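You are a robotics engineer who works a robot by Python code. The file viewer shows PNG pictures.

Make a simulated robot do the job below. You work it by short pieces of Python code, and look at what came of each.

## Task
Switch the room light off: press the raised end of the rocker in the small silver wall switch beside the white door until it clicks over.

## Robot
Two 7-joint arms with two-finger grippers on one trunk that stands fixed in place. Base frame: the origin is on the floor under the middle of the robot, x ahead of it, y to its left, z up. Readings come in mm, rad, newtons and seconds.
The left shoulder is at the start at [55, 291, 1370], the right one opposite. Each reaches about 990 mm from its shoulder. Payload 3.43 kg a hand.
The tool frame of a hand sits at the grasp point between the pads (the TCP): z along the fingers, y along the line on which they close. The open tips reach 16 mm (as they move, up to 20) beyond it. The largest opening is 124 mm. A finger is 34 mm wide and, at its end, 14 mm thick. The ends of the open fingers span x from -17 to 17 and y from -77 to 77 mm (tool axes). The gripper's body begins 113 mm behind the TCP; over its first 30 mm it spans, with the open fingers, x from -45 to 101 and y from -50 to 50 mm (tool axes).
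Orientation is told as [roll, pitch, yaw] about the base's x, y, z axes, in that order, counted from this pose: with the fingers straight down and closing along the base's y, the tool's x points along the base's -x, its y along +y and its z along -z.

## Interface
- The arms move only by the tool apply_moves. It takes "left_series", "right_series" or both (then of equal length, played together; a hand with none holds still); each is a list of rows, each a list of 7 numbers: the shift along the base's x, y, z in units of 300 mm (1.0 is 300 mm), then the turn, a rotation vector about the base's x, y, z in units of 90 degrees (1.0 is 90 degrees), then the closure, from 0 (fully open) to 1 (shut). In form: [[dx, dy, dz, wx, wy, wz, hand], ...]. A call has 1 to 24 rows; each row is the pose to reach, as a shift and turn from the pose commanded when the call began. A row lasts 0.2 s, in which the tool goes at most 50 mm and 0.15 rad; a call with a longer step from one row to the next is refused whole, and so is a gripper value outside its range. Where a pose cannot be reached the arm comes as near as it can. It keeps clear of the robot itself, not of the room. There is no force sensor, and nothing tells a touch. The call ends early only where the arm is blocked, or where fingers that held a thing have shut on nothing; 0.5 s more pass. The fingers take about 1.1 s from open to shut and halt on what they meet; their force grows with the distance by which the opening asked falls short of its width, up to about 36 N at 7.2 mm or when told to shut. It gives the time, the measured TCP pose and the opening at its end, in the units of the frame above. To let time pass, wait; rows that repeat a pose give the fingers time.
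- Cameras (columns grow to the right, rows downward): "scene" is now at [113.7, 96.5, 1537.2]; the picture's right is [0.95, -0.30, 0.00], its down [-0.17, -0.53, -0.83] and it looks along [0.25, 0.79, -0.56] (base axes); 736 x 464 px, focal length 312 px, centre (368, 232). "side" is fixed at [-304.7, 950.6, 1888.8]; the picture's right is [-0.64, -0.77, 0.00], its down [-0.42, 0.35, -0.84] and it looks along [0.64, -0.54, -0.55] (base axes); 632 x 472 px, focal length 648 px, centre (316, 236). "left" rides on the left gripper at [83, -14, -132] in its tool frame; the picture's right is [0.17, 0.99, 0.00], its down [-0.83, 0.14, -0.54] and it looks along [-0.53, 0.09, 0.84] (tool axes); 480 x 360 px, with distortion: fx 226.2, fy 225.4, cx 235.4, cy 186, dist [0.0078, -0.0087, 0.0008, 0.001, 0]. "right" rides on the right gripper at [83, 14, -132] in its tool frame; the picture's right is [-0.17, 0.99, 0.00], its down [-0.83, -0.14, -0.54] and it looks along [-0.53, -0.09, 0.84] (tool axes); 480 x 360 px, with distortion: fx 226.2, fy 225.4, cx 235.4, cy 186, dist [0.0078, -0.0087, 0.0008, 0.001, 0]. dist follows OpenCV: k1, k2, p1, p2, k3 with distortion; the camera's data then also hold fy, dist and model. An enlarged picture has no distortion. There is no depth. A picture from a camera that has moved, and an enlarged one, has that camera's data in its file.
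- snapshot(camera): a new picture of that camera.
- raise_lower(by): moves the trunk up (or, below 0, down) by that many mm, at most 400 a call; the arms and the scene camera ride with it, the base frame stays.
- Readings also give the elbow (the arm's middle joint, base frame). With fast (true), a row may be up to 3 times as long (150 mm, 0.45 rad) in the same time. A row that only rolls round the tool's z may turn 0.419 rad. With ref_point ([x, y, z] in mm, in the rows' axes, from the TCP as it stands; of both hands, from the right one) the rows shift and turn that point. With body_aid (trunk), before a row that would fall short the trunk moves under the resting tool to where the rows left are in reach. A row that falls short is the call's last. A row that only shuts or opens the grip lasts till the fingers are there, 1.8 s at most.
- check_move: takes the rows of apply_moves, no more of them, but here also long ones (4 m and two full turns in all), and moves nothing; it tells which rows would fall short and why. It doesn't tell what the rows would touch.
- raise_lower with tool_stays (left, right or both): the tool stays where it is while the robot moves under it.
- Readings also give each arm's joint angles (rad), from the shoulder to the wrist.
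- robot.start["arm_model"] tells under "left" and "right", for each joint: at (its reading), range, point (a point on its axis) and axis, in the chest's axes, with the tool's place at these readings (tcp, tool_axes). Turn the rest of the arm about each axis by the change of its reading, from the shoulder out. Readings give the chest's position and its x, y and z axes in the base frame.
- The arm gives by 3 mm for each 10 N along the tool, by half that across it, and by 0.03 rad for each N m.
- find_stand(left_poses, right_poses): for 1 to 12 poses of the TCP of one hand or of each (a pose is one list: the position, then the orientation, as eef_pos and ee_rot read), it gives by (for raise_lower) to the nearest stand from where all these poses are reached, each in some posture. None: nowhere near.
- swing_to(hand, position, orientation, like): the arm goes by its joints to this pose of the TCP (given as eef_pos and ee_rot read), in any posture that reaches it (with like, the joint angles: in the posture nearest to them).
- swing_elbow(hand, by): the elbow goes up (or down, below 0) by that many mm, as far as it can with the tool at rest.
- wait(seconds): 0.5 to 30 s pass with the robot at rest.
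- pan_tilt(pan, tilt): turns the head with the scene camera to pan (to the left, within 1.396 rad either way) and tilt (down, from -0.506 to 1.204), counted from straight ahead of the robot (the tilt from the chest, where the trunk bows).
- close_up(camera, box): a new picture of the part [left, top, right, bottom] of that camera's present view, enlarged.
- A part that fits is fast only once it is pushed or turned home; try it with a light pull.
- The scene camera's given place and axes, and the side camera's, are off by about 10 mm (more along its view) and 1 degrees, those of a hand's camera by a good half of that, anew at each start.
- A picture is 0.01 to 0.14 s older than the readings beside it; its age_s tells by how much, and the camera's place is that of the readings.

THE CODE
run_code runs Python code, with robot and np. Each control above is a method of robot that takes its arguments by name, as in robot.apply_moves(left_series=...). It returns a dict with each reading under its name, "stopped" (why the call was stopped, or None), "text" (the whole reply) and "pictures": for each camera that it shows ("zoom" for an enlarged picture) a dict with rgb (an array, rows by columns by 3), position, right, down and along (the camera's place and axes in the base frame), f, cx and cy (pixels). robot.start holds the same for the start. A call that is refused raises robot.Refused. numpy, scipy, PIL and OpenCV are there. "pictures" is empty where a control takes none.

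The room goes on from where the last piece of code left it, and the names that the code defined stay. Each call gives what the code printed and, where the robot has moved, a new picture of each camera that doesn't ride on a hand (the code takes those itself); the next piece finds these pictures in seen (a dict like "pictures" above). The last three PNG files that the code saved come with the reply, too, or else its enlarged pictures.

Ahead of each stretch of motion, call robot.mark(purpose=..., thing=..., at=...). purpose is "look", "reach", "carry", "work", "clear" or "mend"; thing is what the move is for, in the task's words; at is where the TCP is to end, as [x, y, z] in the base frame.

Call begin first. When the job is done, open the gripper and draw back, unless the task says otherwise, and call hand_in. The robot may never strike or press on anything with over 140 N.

Request:
begin()

```text
The code runs in /workdir/runs/start0.
t: 0.0
left_eef_pos: [410.1, 425.3, 1330.2]
left_ee_rot: [0.001, 0.0, -0.001]
left_width: 124.1
left_joint angles: [0.129, 2.361, 0.576, 2.002, -1.4, 0.785, 2.4]
left_elbow: [143.5, 548.0, 1642.5]
right_eef_pos: [354.1, 14.6, 1404.8]
right_ee_rot: [0.001, 0.001, 0.0]
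right_width: 123.9
right_joint angles: [2.96, 0.031, -1.684, 1.681, -1.33, 1.018, -2.993]
right_elbow: [255.2, -272.1, 1698.8]
trunk travel left (down, up): [-519.0, 72.0]
chest position: [35.6, 0.7, 1377.1]
chest axes: [[0.9378, 0.0, -0.3472], [0.0, 1.0, 0.0], [0.3472, 0.0, 0.9378]]
head pan, tilt: [1.262, 0.59]
at 0 s; pictures: scene, side
```

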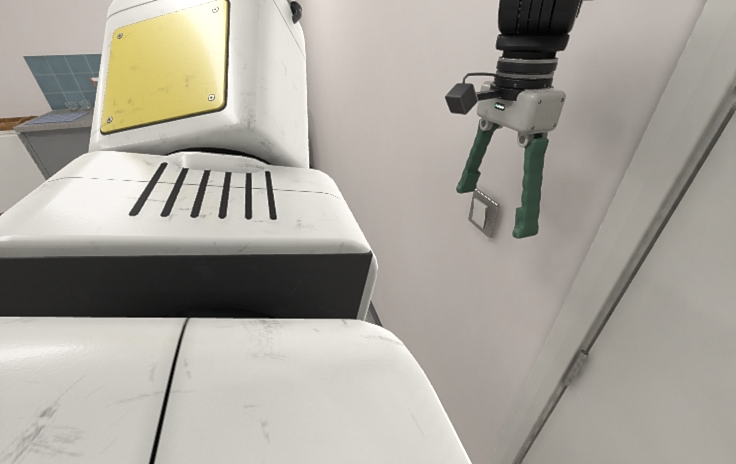

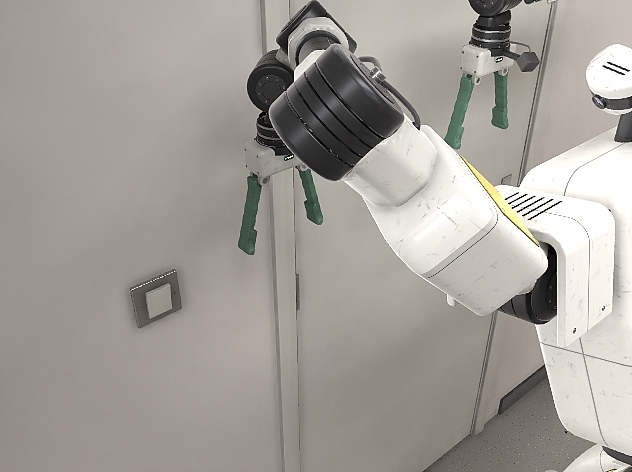

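```python
from PIL import Image
import os
print(robot.start.keys())
for k,v in robot.start['pictures'].items():
    print(k,{a:b for a,b in v.items() if a!='rgb'})
print(robot.start['arm_model'])
z1=robot.close_up(camera='scene',box=[445,180,525,250])
z2=robot.close_up(camera='side',box=[110,258,205,338])
l=robot.snapshot(camera='left')
for n,z in (('z1',z1),('z2',z2),('l',l)):
    for k,v in z['pictures'].items():
        print(n,k,v['rgb'].shape,{a:b for a,b in v.items() if a!='rgb'})
        Image.fromarray(v['rgb']).save(n+'.png')
```

```text
dict_keys(['stopped', 'text', 't', 'left_eef_pos', 'left_ee_rot', 'left_width', 'left_joint angles', 'left_elbow', 'right_eef_pos', 'right_ee_rot', 'right_width', 'right_joint angles', 'right_elbow', 'trunk travel left (down, up)', 'chest position', 'chest axes', 'head pan, tilt', 'pictures', 'arm_model'])
scene {'position': array([ 113.7,   96.5, 1537.2]), 'right': array([ 0.9529, -0.3034,  0.    ]), 'down': array([-0.1688, -0.5302, -0.8309]), 'along': array([ 0.2521,  0.7917, -0.5564]), 'f': 312.5, 'cx': 368.0, 'cy': 232.0, 'age_s': 0.028}
right {'position': array([ 272.3,   27.8, 1536.5]), 'right': array([ 1.658e-01,  9.861e-01, -3.000e-04]), 'down': array([ 0.8313, -0.1396,  0.5381]), 'along': array([ 0.5305, -0.0895, -0.8429]), 'f': 226.2, 'cx': 235.4, 'cy': 186.0, 'fy': 225.4, 'dist': array([ 0.0078, -0.0087,  0.0008,  0.001 ,  0.    ]), 'model': 'radial', 'age_s': 0.025}
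left {'position': array([ 328.4,  413.7, 1461.6]), 'right': array([-1.671e-01,  9.860e-01, -8.000e-04]), 'down': array([0.8299, 0.141 , 0.5398]), 'along': array([ 0.5324,  0.0895, -0.8418]), 'f': 226.2, 'cx': 235.4, 'cy': 186.0, 'fy': 225.4, 'dist': array([ 0.0078, -0.0087,  0.0008,  0.001 ,  0.    ]), 'model': 'radial', 'age_s': 0.027}
side {'position': array([-304.7,  950.6, 1888.8]), 'right': array([-0.6414, -0.7672,  0.    ]), 'down': array([-0.4203,  0.3514, -0.8366]), 'along': array([ 0.6418, -0.5366, -0.5478]), 'f': 648.4, 'cx': 316.0, 'cy': 236.0, 'age_s': 0.049}
{'left': {'at': [0.12933, 2.36073, 0.57509, 2.00137, -1.4001, 0.7847, 2.39965], 'range': [[-1.15192, 2.96706], [-0.40143, 2.56563], [-2.56563, 2.56563], [0.03491, 2.51327], [-1.46608, 1.46608], [-2.00713, 2.00713], [-3.00197, 3.00197]], 'point': [[20.0, 216.1, 0.0], [20.0, 291.0, 0.0], [9.4, 372.2, 81.3], [9.9, 549.4, 286.7], [223.8, 387.5, 354.9], [282.7, 425.8, 316.1], [301.8, 425.8, 264.5]], 'axis': [[0.0, -1.0, 0.0], [0.9917, 0.0, 0.1289], [0.0915, -0.7039, -0.7044], [0.6155, 0.596, -0.5156], [-0.2435, -0.4784, -0.8437], [-0.6341, 0.7368, -0.2348], [-0.3472, 0.0, 0.9378]], 'slides': [False, False, False, False, False, False, False], 'tcp': [367.8, 425.8, 86.3], 'tool_axes': [[-0.9378, -0.0005, -0.3472], [-0.0004, 1.0, -0.0002], [0.3472, 0.0, -0.9378]]}, 'right': {'at': [2.96008, 0.03124, -1.68494, 1.68093, -1.32994, 1.01753, -2.99289], 'range': [[-1.15192, 2.96706], [-0.40143, 2.56563], [-2.56563, 2.56563], [0.03491, 2.51327], [-1.46608, 1.46608], [-2.00713, 2.00713], [-3.00197, 3.00197]], 'point': [[20.0, -216.0, 0.0], [20.0, -291.0, 0.0], [40.8, -294.6, 113.5], [93.2, -271.1, 378.6], [126.1, 3.7, 383.0], [204.1, 13.8, 366.9], [223.1, 13.8, 315.3]], 'axis': [[0.0, -1.0, 0.0], [0.9836, 0.0, -0.1806],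 [0.1805, -0.0312, 0.9831], [-0.9765, 0.1138, 0.1829], [0.1923, 0.0781, 0.9782], [-0.1387, 0.989, -0.0517], [0.3468, -0.0004, -0.9379]], 'slides': [False, False, False, False, False, False, False], 'tcp': [289.0, 13.7, 137.1], 'tool_axes': [[-0.9379, 0.0002, -0.3468], [0.0003, 1.0, -0.0003], [0.3468, -0.0004, -0.9379]]}}
z1 zoom (464, 736, 3) {'position': array([ 113.7,   96.5, 1537.2]), 'right': array([ 0.9529, -0.3034,  0.    ]), 'down': array([-0.1688, -0.5302, -0.8309]), 'along': array([ 0.2521,  0.7917, -0.5564]), 'f': 2071.7, 'cx': -407.5, 'cy': 344.7, 'age_s': 0.028}
z2 zoom (472, 632, 3) {'position': array([-304.7,  950.6, 1888.8]), 'right': array([-0.6414, -0.7672,  0.    ]), 'down': array([-0.4203,  0.3514, -0.8366]), 'along': array([ 0.6418, -0.5366, -0.5478]), 'f': 3825.6, 'cx': 1251.2, 'cy': -129.8, 'age_s': 0.049}
l left (360, 480, 3) {'position': array([ 328.4,  413.7, 1461.6]), 'right': array([-1.671e-01,  9.860e-01, -8.000e-04]), 'down': array([0.8299, 0.141 , 0.5398]), 'along': array([ 0.5324,  0.0895, -0.8418]), 'f': 226.2, 'cx': 235.4, 'cy': 186.0, 'fy': 225.4, 'dist': array([ 0.0078, -0.0087,  0.0008,  0.001 ,  0.    ]), 'model': 'radial', 'age_s': 0.027}
at 0 s; pictures: z1.png, z2.png, l.png
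```

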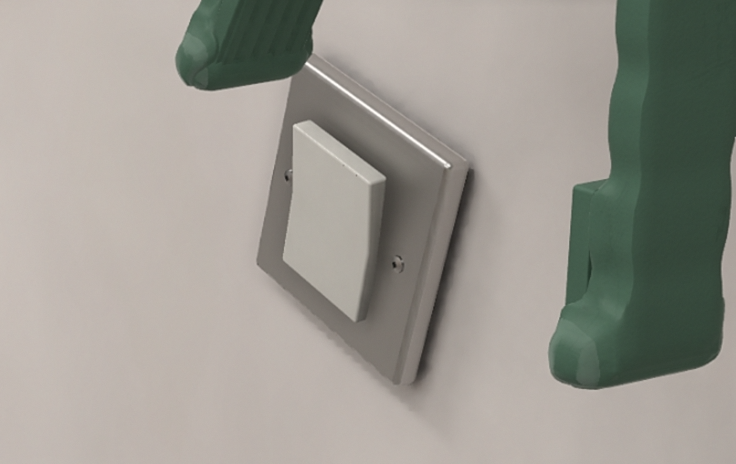

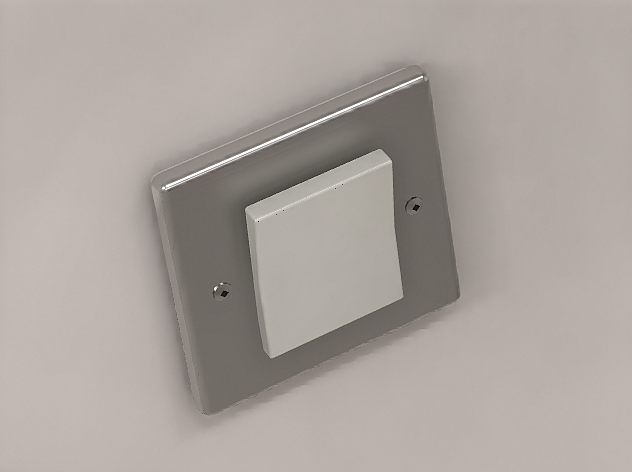

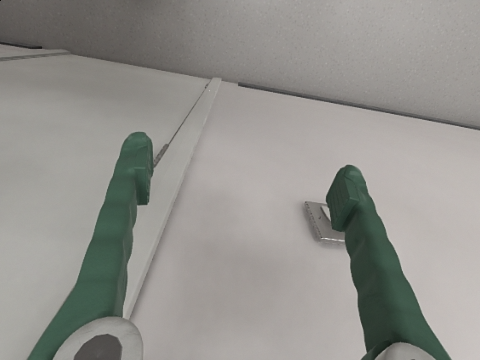

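```python
import cv2
def ray(c,u,v):
    if 'dist' in c:
        K=np.array([[c['f'],0,c['cx']],[0,c['fy'],c['cy']],[0,0,1]])
        x,y=cv2.undistortPoints(np.array([[[u,v]]],float),K,np.array(c['dist']))[0,0]
    else:
        x=(u-c['cx'])/c['f'];y=(v-c['cy'])/c.get('fy',c['f'])
    d=c['along']+x*c['right']+y*c['down']
    return np.array(c['position']),d/np.linalg.norm(d)
def tri(rs):
    A=np.zeros((3,3));b=np.zeros(3)
    for p,d in rs:
        M=np.eye(3)-np.outer(d,d);A+=M;b+=M@p
    X=np.linalg.solve(A,b)
    return X,[np.linalg.norm(np.cross(X-p,d)) for p,d in rs]
def proj(c,X):
    d=np.array(X)-c['position'];z=d@c['along']
    return np.array([c['cx']+c['f']*(d@c['right'])/z,c['cy']+c.get('fy',c['f'])*(d@c['down'])/z])
np.set_printoptions(precision=3,suppress=True)
c1=z1['pictures']['zoom'];c2=z2['pictures']['zoom']
pts={'rTL':((293,126),(252,220)),'rTR':((371,184),(391,160)),'rBR':((357,322),(403,297)),'rBL':((283,258),(271,358)),
'sL':((289,176),(223,292)),'sR':((397,264),(415,207)),'pBL':((257,264),(205,414)),'pBR':((399,385),(460,299)),'pTR':((449,168),(426,76))}
P={}
for k,(a,b) in pts.items():
    X,e=tri([ray(c1,*a),ray(c2,*b)]);P[k]=X;print(k,X,np.array(e))
z3=robot.close_up(camera='left',box=[280,180,380,255])
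Image.fromarray(z3['pictures']['zoom']['rgb']).save('z3.png')
r=robot.snapshot(camera='right')
Image.fromarray(r['pictures']['right']['rgb']).save('r.png')
cl=l['pictures']['left']
for uv in [(238,86),(479,130),(360,108)]:
    p,d=ray(cl,*uv);print(p+d*(-(p[2]-80)/d[2]))
for uv in [(238,83),(479,127)]:
    p,d=ray(cl,*uv);print(p+d*(-p[2]/d[2]))
for k in P: print(k,proj(z3['pictures']['zoom'],P[k]))
```

```text
rTL [ 531.284  620.361 1209.218] [2.001 2.001]
rTR [ 530.724  576.379 1209.906] [1.462 1.462]
rBR [ 537.957  576.202 1154.835] [0.781 0.781]
rBL [ 537.783  619.847 1154.896] [0.917 0.917]
sL [ 540.564  629.265 1182.769] [1.12 1.12]
sR [ 540.217  567.045 1182.846] [0.882 0.882]
pBL [ 543.719  640.109 1139.973] [1.535 1.535]
pBR [ 543.11   555.929 1140.736] [0.173 0.173]
pTR [ 541.805  556.629 1224.406] [1.553 1.553]
[535.886 462.368  80.   ]
[ 533.312 1992.05    80.   ]
[ 534.974 1195.616   80.   ]
[531.634 462.312   0.   ]
[ 527.091 2068.583    0.   ]
rTL [331.66  223.686]
rTR [199.775 206.175]
rBR [142.569 116.347]
rBL [258.831 132.291]
sL [311.674 193.169]
sR [137.021 168.881]
pBL [289.102 127.089]
pBR [74.626 96.704]
pTR [139.331 257.668]
at 0 s; pictures: z3.png, r.png
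```

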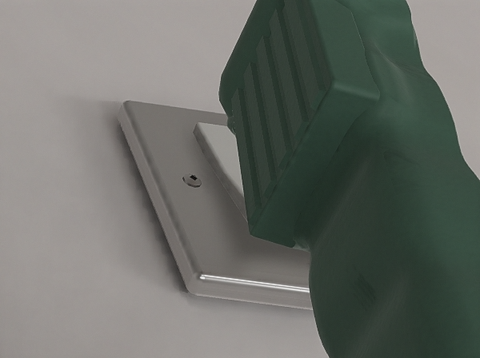

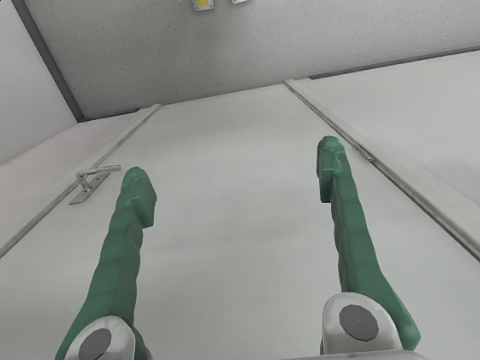

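```python
from scipy.spatial.transform import Rotation as Rot
p0=np.array(robot.start['left_eef_pos'])
def rows_to(dp,rv,g0,g1,n):
    out=[]
    for i in range(1,n+1):
        t=i/n; s=0.5*t+0.5*(3*t*t-2*t**3)
        out.append(list(np.array(dp)*s/300)+list(np.array(rv)*s/90)+[float(g0+(g1-g0)*min(1,t*1.3))])
    return out
for ang in (-60,-70,-80,-90):
    rows=rows_to(np.array([450,608,1195])-p0,[0,ang,0],0,1,14)
    rows.append(list((np.array([490,608,1195])-p0)/300)+[0,ang/90,0,1])
    rows.append(list((np.array([525,608,1195])-p0)/300)+[0,ang/90,0,1])
    print(ang,robot.check_move(left_series=rows)['text'])
za=robot.close_up(camera='side',box=[220,170,340,260])
Image.fromarray(za['pictures']['zoom']['rgb']).save('za.png')
zb=robot.close_up(camera='scene',box=[430,150,570,250])
Image.fromarray(zb['pictures']['zoom']['rgb']).save('zb.png')
for nm,z in (('za',za),('zb',zb)):
    c=z['pictures']['zoom'];im=c['rgb'].copy()
    for sy in (-1,1):
        for x in (-17,17):
            for y in (62,77):
                u=proj(c,p0+np.array([x,sy*y,-16]));cv2.circle(im,tuple(int(round(a)) for a in u),2,(255,0,0),-1)
    Image.fromarray(im).save(nm+'.png')
```

```text
-60 every row is in reach
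-70 every row is in reach
-80 every row is in reach
-90 every row is in reach
at 0 s; pictures: scene, side, za.png, zb.png
```

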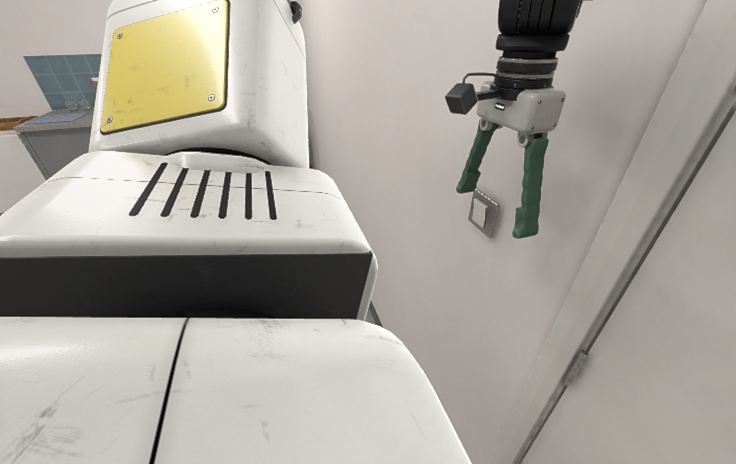

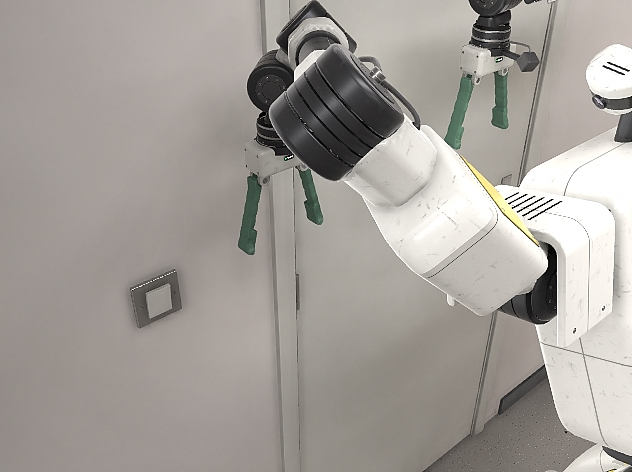

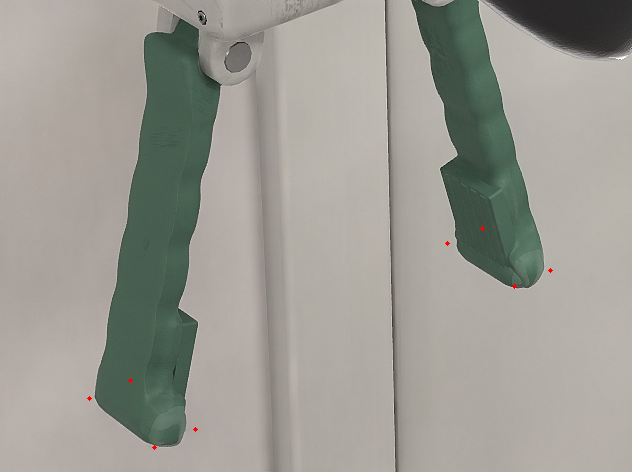

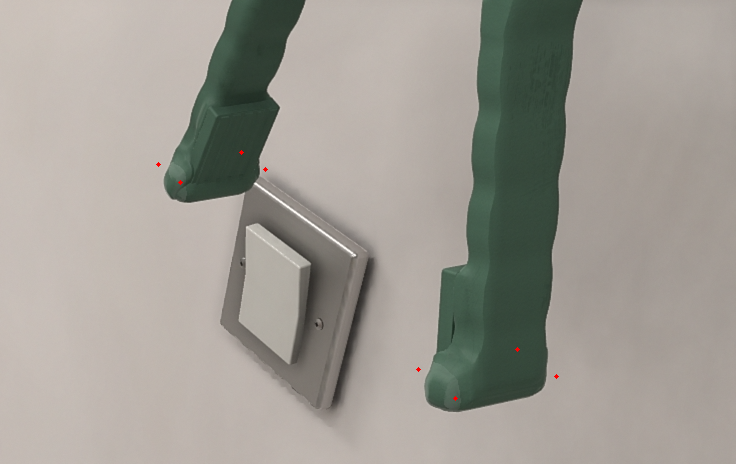

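```python
tgt=np.array([455,605,1196.])
robot.mark(purpose='reach',thing='raised end of the rocker in the wall switch',at=list(tgt))
res=robot.apply_moves(left_series=rows_to(tgt-p0,[0,-75,0],0,1,13))
print(res['text'])
l2=robot.snapshot(camera='left');cl2=l2['pictures']['left']
Image.fromarray(cl2['rgb']).save('l2.png')
u=proj(cl2,[540,603,1183]);print(u)
z4=robot.close_up(camera='left',box=[int(u[0]-90),int(u[1]-68),int(u[0]+90),int(u[1]+67)])
c4=z4['pictures']['zoom'];Image.fromarray(c4['rgb']).resize((960,720),Image.BICUBIC).save('z4.png')
print({a:b for a,b in c4.items() if a!='rgb'})
z5=robot.close_up(camera='side',box=[110,250,270,370])
Image.fromarray(z5['pictures']['zoom']['rgb']).save('z5.png')
```

```text
t: 3.5
left_eef_pos: [458.0, 606.6, 1193.8]
left_ee_rot: [-0.01, -1.309, 0.004]
left_width: 0.2
left_joint angles: [1.553, 2.063, -1.782, 2.26, 0.298, -0.166, 1.417]
left_elbow: [-91.6, 644.9, 1418.9]
right_eef_pos: [354.4, 15.0, 1404.8]
right_ee_rot: [0.001, 0.001, 0.0]
right_width: 123.9
right_joint angles: [2.957, 0.031, -1.684, 1.682, -1.328, 1.016, -2.991]
right_elbow: [253.6, -270.3, 1701.8]
left joints allow a turn about the tool's z of: [4.363, -1.571]
trunk travel left (down, up): [-519.0, 72.0]
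chest position: [36.0, 1.0, 1377.9]
chest axes: [[0.9383, -0.0001, -0.3458], [0.0, 1.0, -0.0003], [0.3458, 0.0003, 0.9383]]
head pan, tilt: [1.262, 0.59]
[228.456 149.964]
{'position': array([ 307.9,  595. , 1148.5]), 'right': array([-0.041,  0.986, -0.16 ]), 'down': array([-0.304,  0.141,  0.942]), 'along': array([0.952, 0.087, 0.294]), 'f': 598.2, 'cx': 259.8, 'cy': 278.7, 'age_s': 0.034}
at 4 s; pictures: scene, side, l2.png, z4.png, z5.png
```

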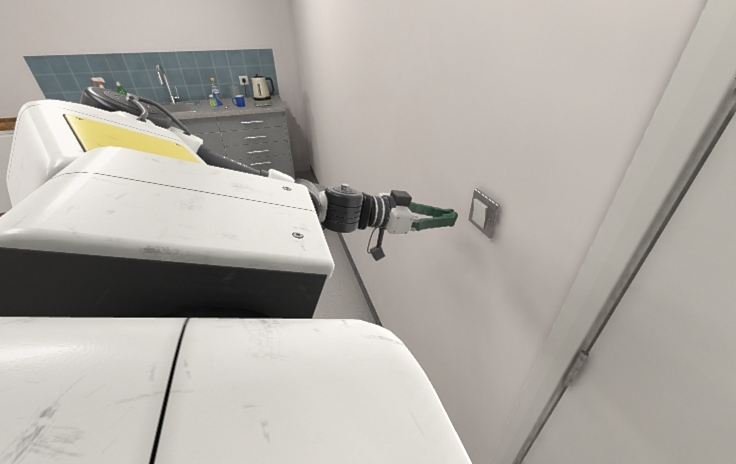

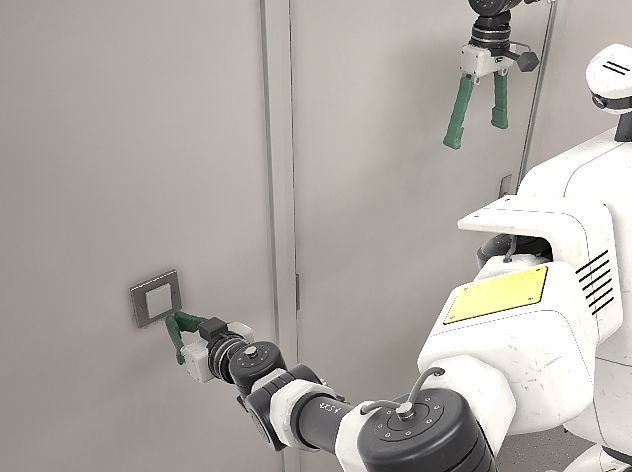

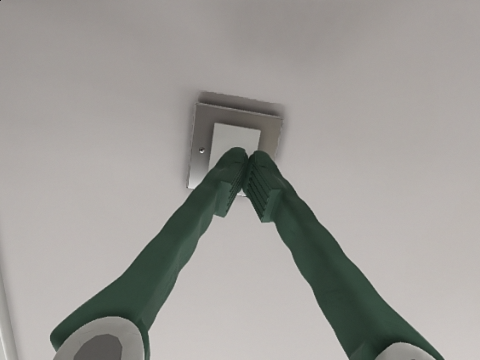

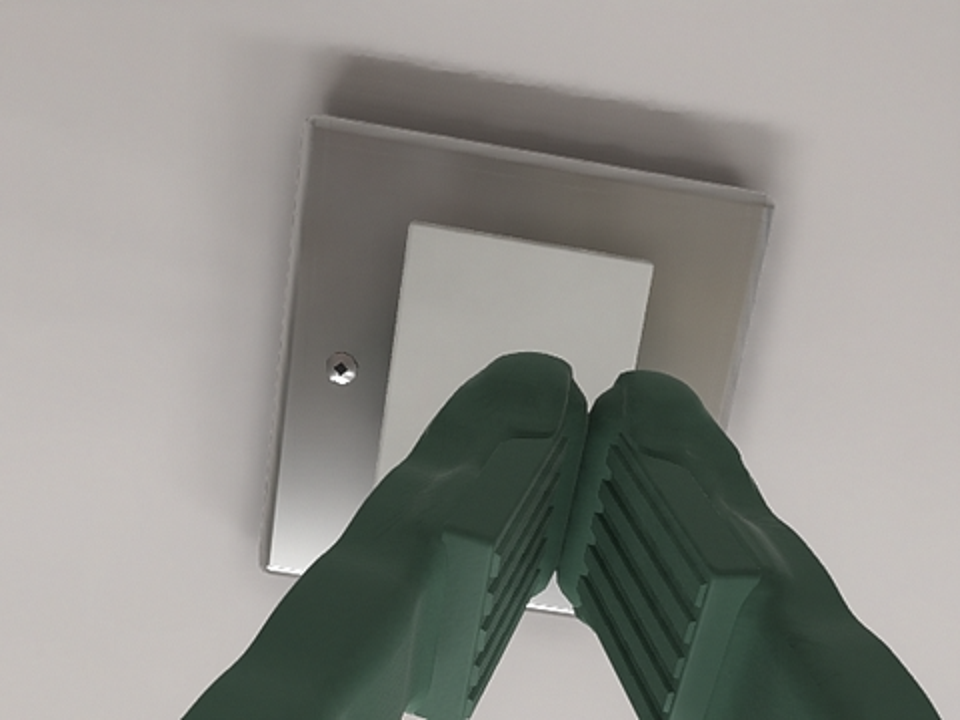

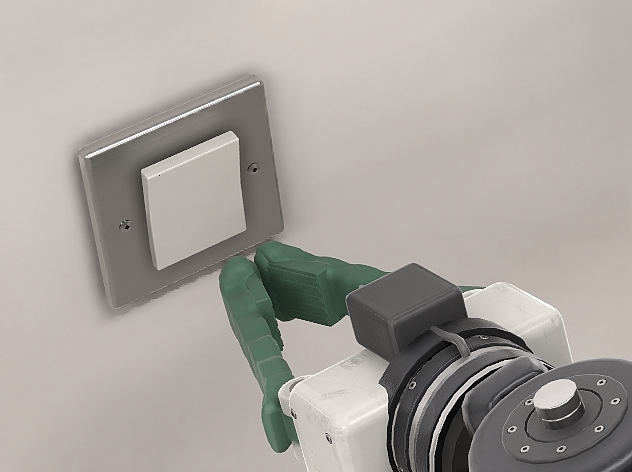

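```python
c3=z3['pictures']['zoom']
h={'sR':((191,180),(341,368)),'rBR':((196,124),(410,224)),'pBR':((125,101),(312,122)),'pTR':((200,276),(270,567))}
H={}
for k,(a,b) in h.items():
    X,e=tri([ray(c3,*a),ray(c4,b[0]/2,b[1]/2)]);H[k]=X;print(k,X,np.array(e),X-P[k])
p,d=ray(c4,653/2,264/2);print('rBL',p+d*(H['rBR'][0]-p[0])/d[0])
z6=robot.close_up(camera='scene',box=[420,180,520,245]);c6=z6['pictures']['zoom']
z7=robot.close_up(camera='side',box=[118,265,223,344]);c7=z7['pictures']['zoom']
def toolR(rpy):
    return Rot.from_euler('xyz',rpy).as_matrix()@np.diag([-1,1,-1])
pt=np.array(l2['left_eef_pos']) if 'left_eef_pos' in l2 else np.array(res['left_eef_pos']);Rt=toolR(res['left_ee_rot']);print(pt,Rt)
for nm,c in (('z6',c6),('z7',c7),('z4',c4)):
    im=c['rgb'].copy()
    for x in (-17,0,17):
        for zz,col in ((0,(0,0,255)),(20,(255,0,0))):
            u=proj(c,pt+Rt@np.array([x,0,zz]));cv2.circle(im,tuple(int(round(a)) for a in u),2,col,-1)
    Image.fromarray(im).resize((im.shape[1]*2,im.shape[0]*2),Image.BICUBIC).save(nm+'.png')
    print(nm,{a:b for a,b in c.items() if a!='rgb'})
```

```text
sR [ 536.144  579.147 1188.632] [3.297 3.297] [-4.073 12.101  5.786]
rBR [ 532.966  588.836 1160.402] [3.496 3.496] [-4.991 12.633  5.567]
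pBR [ 537.128  568.812 1145.724] [3.186 3.186] [-5.981 12.884  4.988]
pTR [ 538.77   569.261 1231.047] [3.048 3.048] [-3.035 12.632  6.64 ]
rBL [ 532.966  630.836 1158.54 ]
[ 458.   606.6 1193.8] [[-0.259  0.006  0.966]
 [-0.001  1.    -0.006]
 [-0.966 -0.003 -0.259]]
z6 {'position': array([ 113.4,   96.9, 1538. ]), 'right': array([ 0.953, -0.303, -0.   ]), 'down': array([-0.169, -0.53 , -0.831]), 'along': array([ 0.252,  0.792, -0.557]), 'f': 2231.0, 'cx': -360.1, 'cy': 371.2, 'age_s': 0.036}
z7 {'position': array([-304.7,  950.6, 1888.8]), 'right': array([-0.641, -0.767,  0.   ]), 'down': array([-0.42 ,  0.351, -0.837]), 'along': array([ 0.642, -0.537, -0.548]), 'f': 3874.0, 'cx': 1185.3, 'cy': -173.3, 'age_s': 0.056}
z4 {'position': array([ 307.9,  595. , 1148.5]), 'right': array([-0.041,  0.986, -0.16 ]), 'down': array([-0.304,  0.141,  0.942]), 'along': array([0.952, 0.087, 0.294]), 'f': 598.2, 'cx': 259.8, 'cy': 278.7, 'age_s': 0.034}
at 4 s; pictures: z6.png, z7.png, z4.png
```

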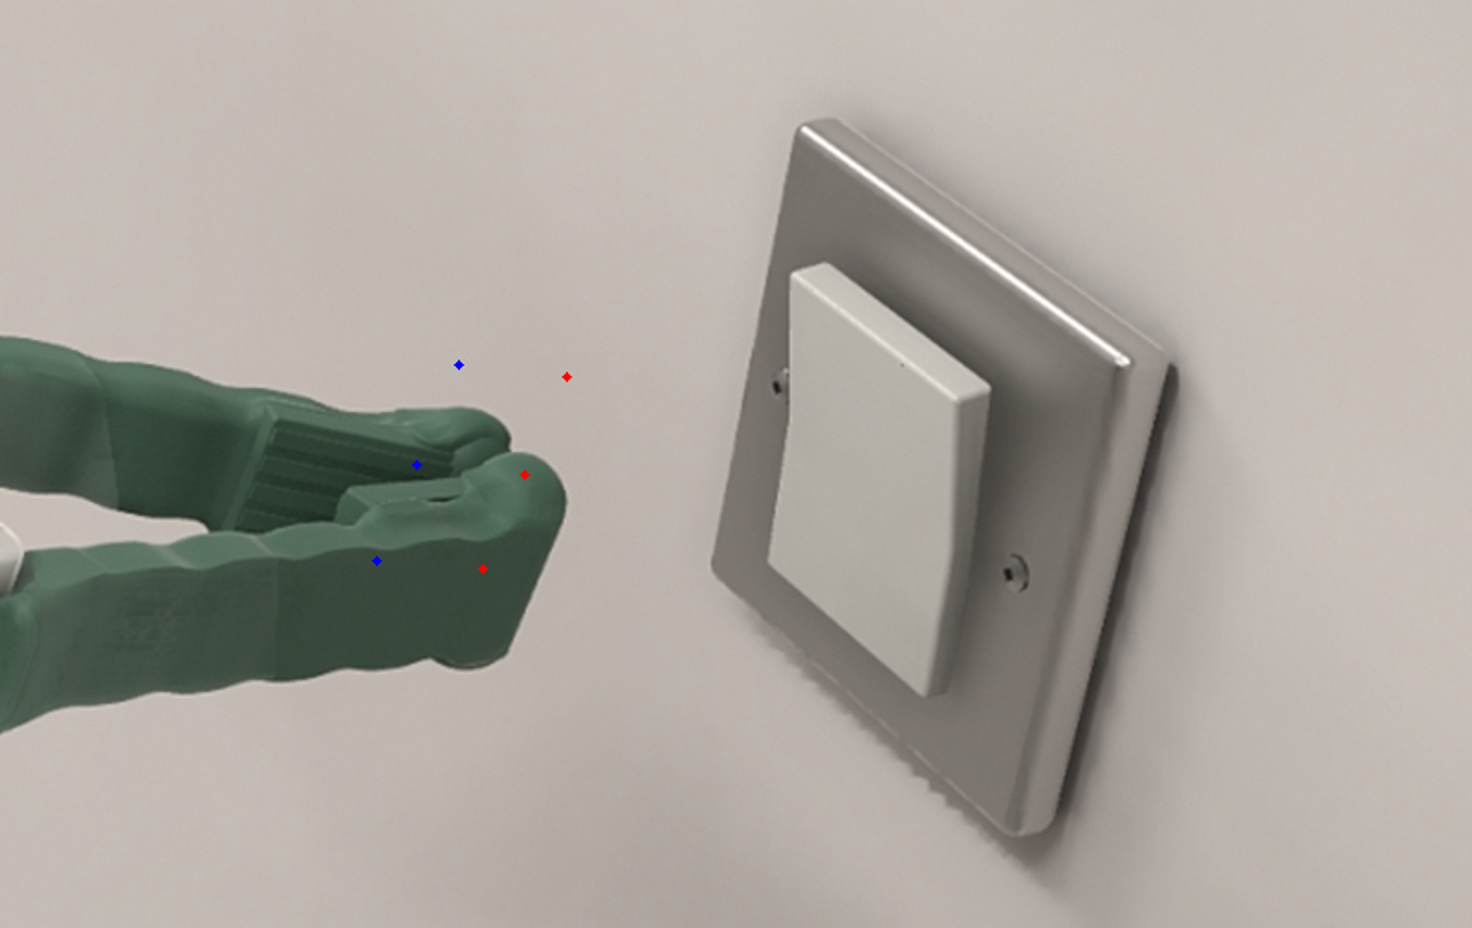

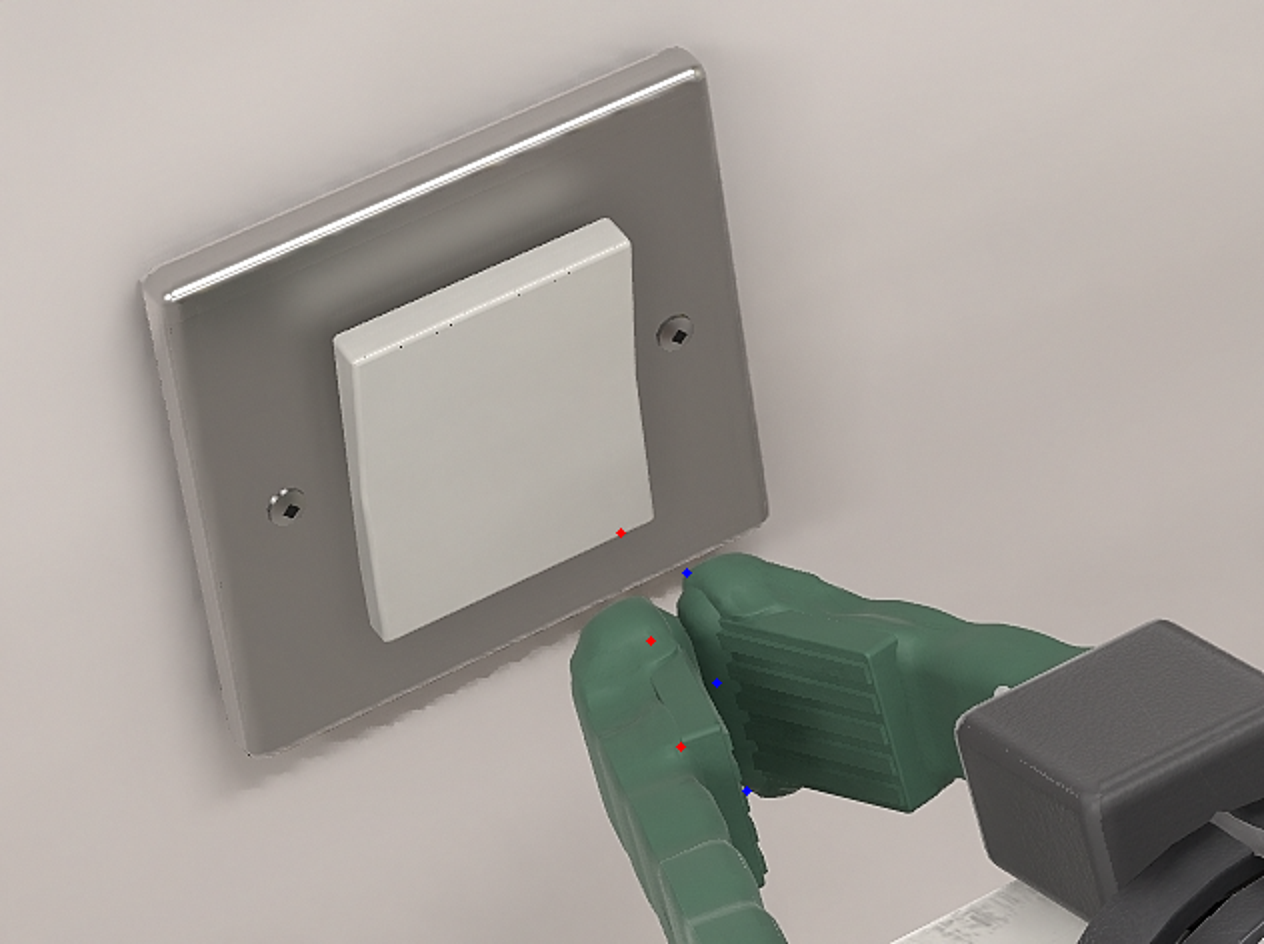

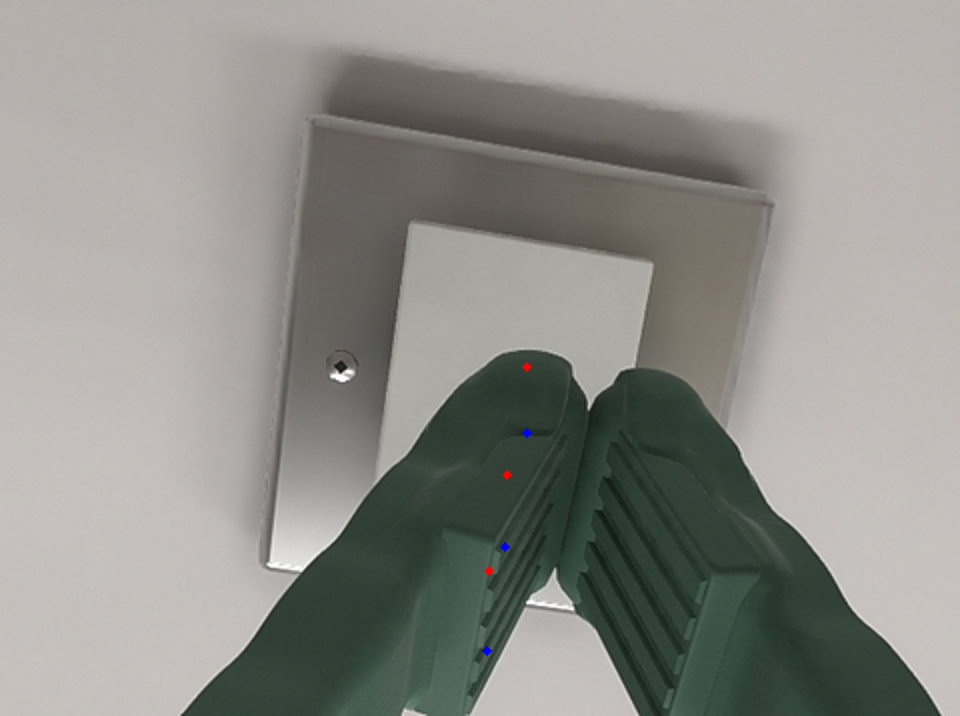

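```python
q={'rTL':((792,275),(354,363)),'rTR':((957,404),(629,241)),'rBR':((926,696),(653,517)),'rBL':((769,560),(386,641)),
'rMR':((952,545),(636,378)),'rTRback':((990,386),(609,218)),'rTLback':((826,262),(334,337)),
'sL':((777,386),(291,511)),'sR':((1009,574),(679,337)),
'tipR':((522,495),(732,604)),'tipL':((468,450),(626,650))}
Q={}
for k,(a,b) in q.items():
    X,e=tri([ray(c6,a[0]/2,a[1]/2),ray(c7,b[0]/2,b[1]/2)]);Q[k]=X;print(k,X,np.array(e))
for k in('tipR','tipL'):print(k,Rt.T@(Q[k]-pt))
tip=(Q['tipR']+Q['tipL'])/2
top=(Q['rTL']+Q['rTR'])/2;bot=(Q['rBL']+Q['rBR'])/2
print('top-tip',top-tip,'bot-tip',bot-tip,'mid',Q['rMR']-tip)
print(l2['text'])
```

```text
rTL [ 530.709  619.682 1209.394] [1.679 1.679]
rTR [ 530.581  576.304 1209.553] [1.706 1.706]
rBR [ 537.507  576.305 1155.193] [0.897 0.897]
rBL [ 537.706  619.757 1154.871] [0.995 0.995]
rMR [ 535.507  576.549 1182.907] [0.673 0.673]
rTRback [ 535.787  576.58  1211.238] [1.296 1.296]
rTLback [ 536.464  619.64  1210.673] [1.538 1.538]
sL [ 539.731  629.222 1182.46 ] [1.295 1.295]
sR [ 539.342  567.11  1182.891] [1.093 1.093]
tipR [ 471.074  596.295 1192.438] [0.903 0.903]
tipL [ 471.605  612.262 1191.909] [1.465 1.465]
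tipR [ -2.058 -10.228  13.044]
tipL [-1.701  5.744 13.596]
top-tip [59.305 -6.285 17.299] bot-tip [ 66.267  -6.247 -37.142] mid [ 64.167 -27.73   -9.267]
taken
at 4 s; pictures: none, as the robot has not moved
```

```python
pre=np.array([503,600.5,1203.])
robot.mark(purpose='reach',thing='raised end of the rocker in the wall switch',at=list(pre))
d=pre-pt
rows=[list(d*np.array([a,b,b])/300)+[0,0,0,1] for a,b in((0.3,0.45),(0.7,0.9),(1,1))]
res=robot.apply_moves(left_series=rows);print(res['text'])
def views():
    a=robot.close_up(camera='scene',box=[420,180,520,245])['pictures']['zoom']
    b=robot.close_up(camera='side',box=[118,265,223,344])['pictures']['zoom']
    for nm,c in(('va',a),('vb',b)):
        im=c['rgb'];Image.fromarray(im).resize((im.shape[1]*2,im.shape[0]*2),Image.BICUBIC).save(nm+'.png')
    return a,b
va,vb=views()
```

```text
t: 4.5
left_eef_pos: [504.4, 599.9, 1205.6]
left_ee_rot: [-0.008, -1.31, 0.007]
left_width: 0.2
left_joint angles: [1.581, 1.96, -1.689, 2.217, 0.199, -0.243, 1.478]
left_elbow: [-56.4, 657.9, 1405.6]
right_eef_pos: [354.3, 14.7, 1404.8]
right_ee_rot: [0.001, 0.001, 0.0]
right_width: 123.9
right_joint angles: [2.962, 0.031, -1.684, 1.681, -1.332, 1.019, -2.995]
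right_elbow: [255.9, -274.3, 1700.6]
left joints allow a turn about the tool's z of: [4.538, -1.571]
trunk travel left (down, up): [-519.0, 72.0]
chest position: [36.9, -0.6, 1376.0]
chest axes: [[0.9374, 0.0, -0.3484], [-0.0001, 1.0, -0.0001], [0.3484, 0.0001, 0.9374]]
head pan, tilt: [1.262, 0.59]
at 5 s; pictures: scene, side, va.png, vb.png
```

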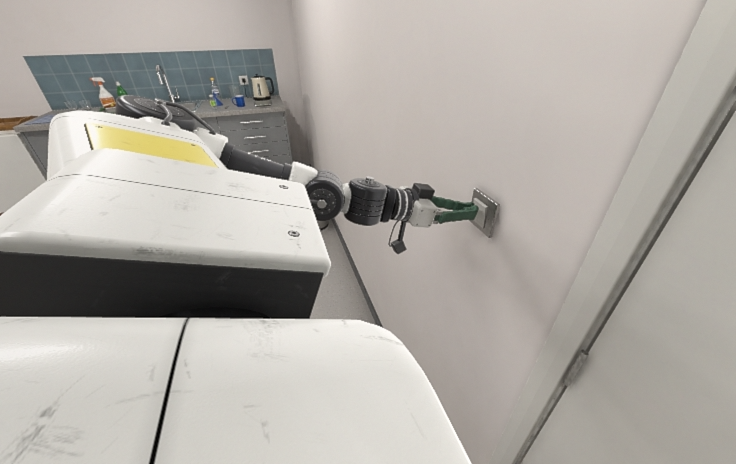

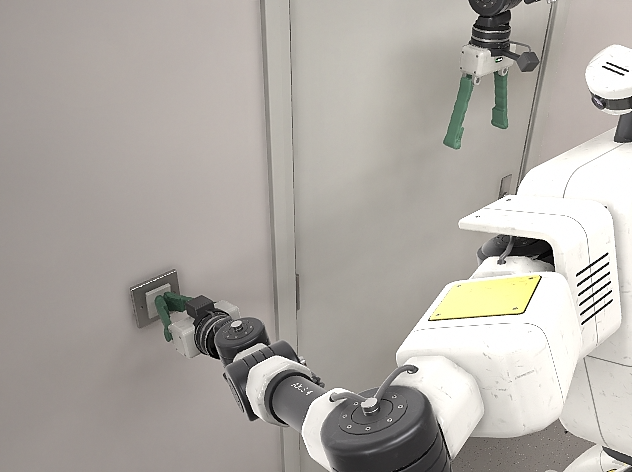

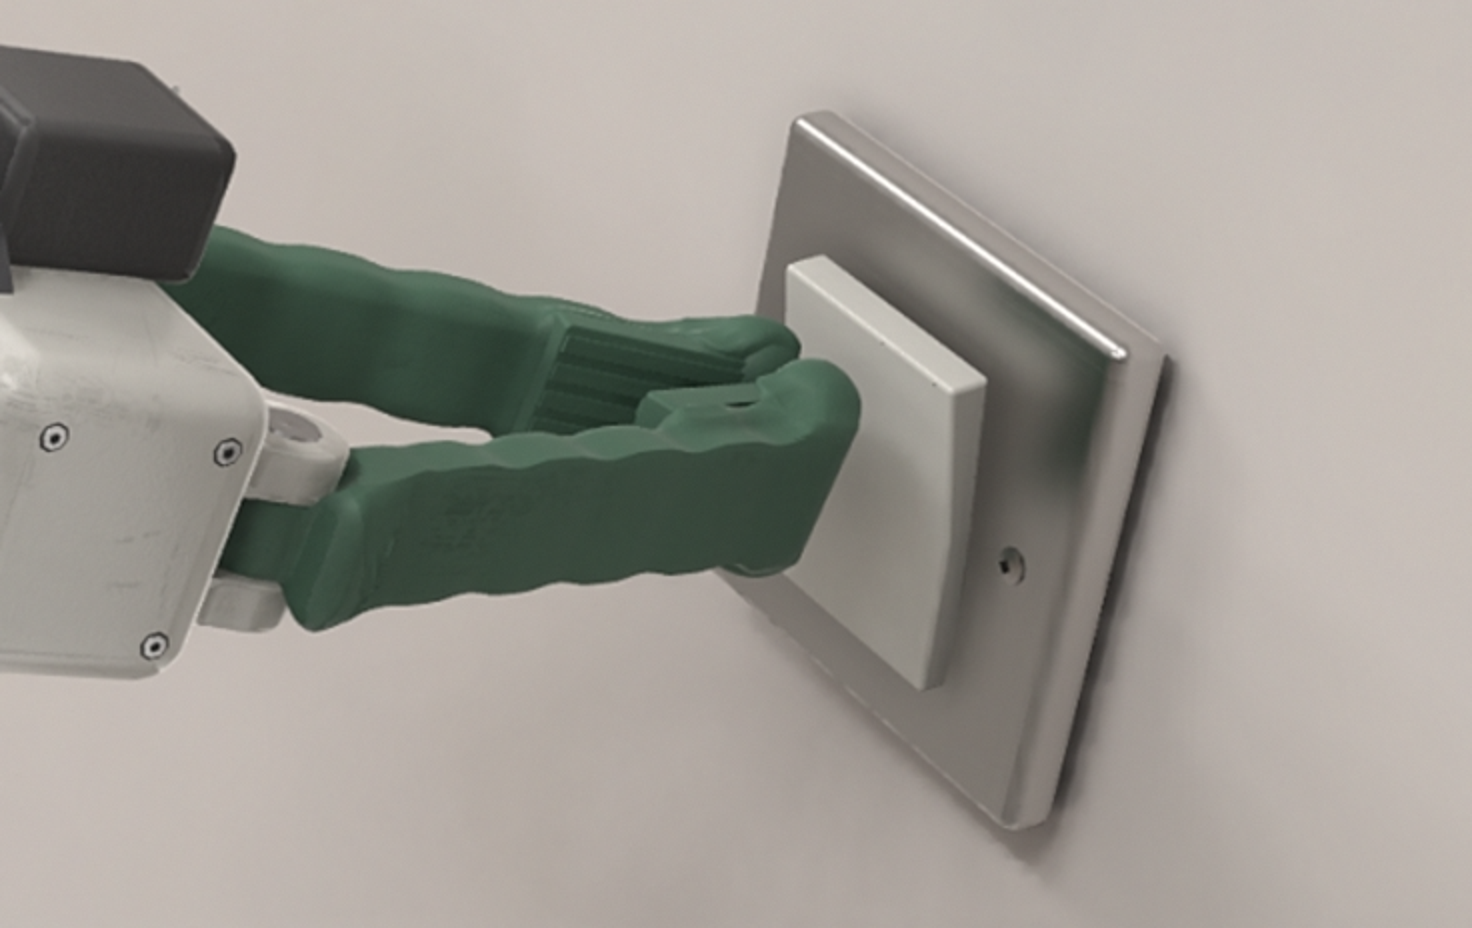

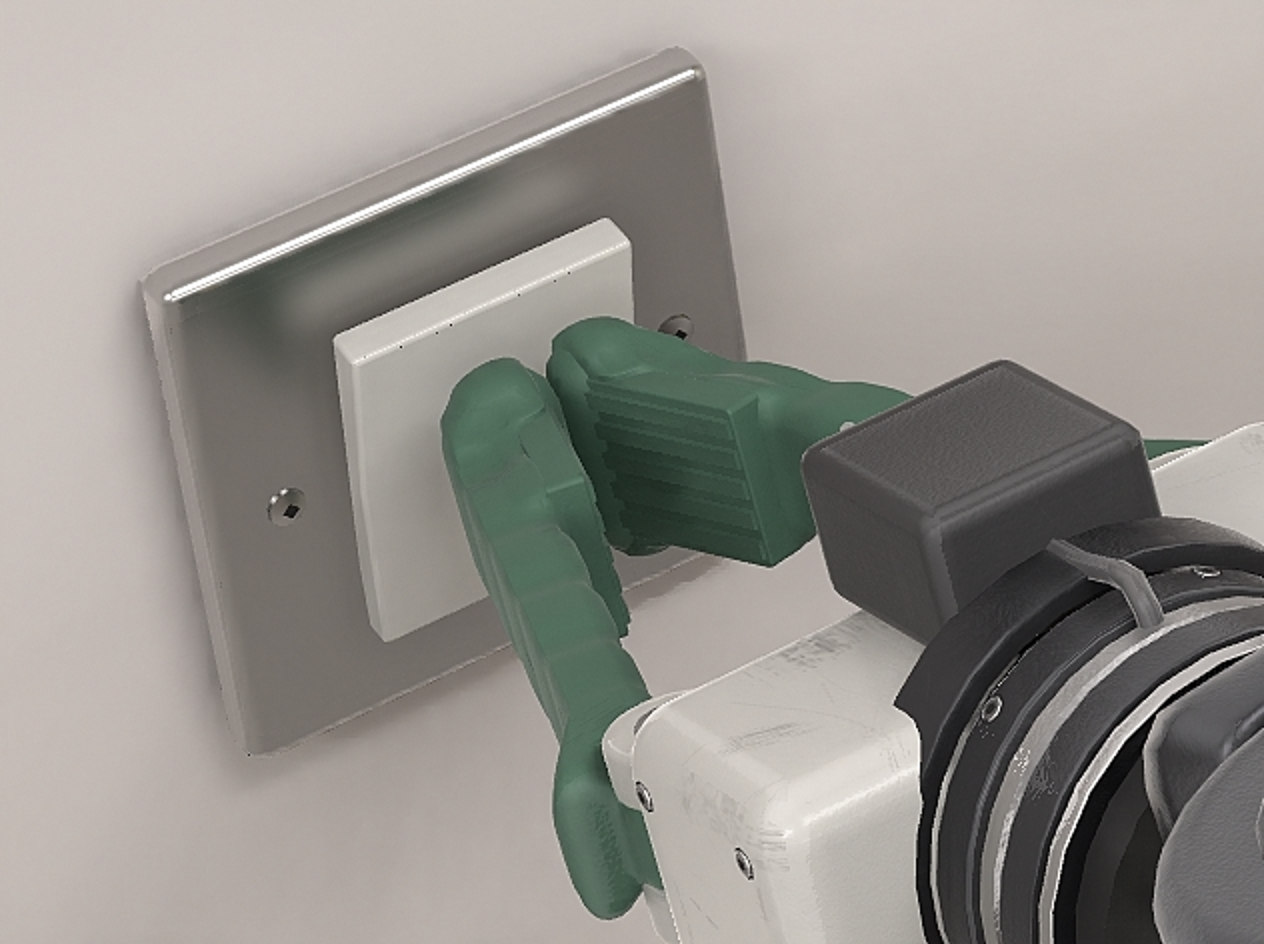

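```python
q2={'rTL':((788,268),(354,363)),'rTR':((953,395),(629,241)),'tipR':((816,402),(605,368)),'tipL':((758,357),(497,411))}
Q2={}
for k,(a,b) in q2.items():
    X,e=tri([ray(va,a[0]/2,a[1]/2),ray(vb,b[0]/2,b[1]/2)]);Q2[k]=X;print(k,X,np.array(e))
print((Q2['rTL']+Q2['rTR']-Q2['tipL']-Q2['tipR'])/2)
print({k:v['rgb'].mean() for k,v in seen.items()})
```

```text
rTL [ 530.678  619.692 1209.399] [1.694 1.694]
rTR [ 530.475  576.376 1209.747] [1.623 1.623]
tipR [ 516.264  589.497 1203.09 ] [0.679 0.679]
tipL [ 517.282  605.836 1202.541] [1.175 1.175]
[13.804  0.368  6.758]
{'scene': np.float64(170.22991922007745), 'side': np.float64(169.18869117857398)}
at 5 s; pictures: none, as the robot has not moved
```

```python
pc=np.array(res['left_eef_pos'])
robot.mark(purpose='work',thing='raised end of the rocker in the wall switch',at=list(pc+[14.5,0,0]))
res=robot.apply_moves(left_series=[[x/300,0,0,0,0,0,1] for x in (4,8,11.5,14.5)]);print(res['text'])
va,vb=views()
```

```text
t: 5.7
left_eef_pos: [515.6, 600.1, 1205.2]
left_ee_rot: [-0.009, -1.31, 0.006]
left_width: 0.2
left_joint angles: [1.58, 1.929, -1.67, 2.194, 0.183, -0.255, 1.491]
left_elbow: [-44.2, 667.4, 1401.2]
right_eef_pos: [354.1, 14.6, 1404.7]
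right_ee_rot: [0.001, 0.001, 0.0]
right_width: 123.9
right_joint angles: [2.962, 0.031, -1.684, 1.681, -1.332, 1.019, -2.993]
right_elbow: [255.9, -274.3, 1700.6]
left joints allow a turn about the tool's z of: [4.538, -1.571]
trunk travel left (down, up): [-519.0, 72.0]
chest position: [36.6, -0.7, 1376.0]
chest axes: [[0.9374, 0.0, -0.3482], [0.0, 1.0, 0.0], [0.3482, 0.0, 0.9374]]
head pan, tilt: [1.262, 0.59]
at 6 s; pictures: scene, side, va.png, vb.png
```

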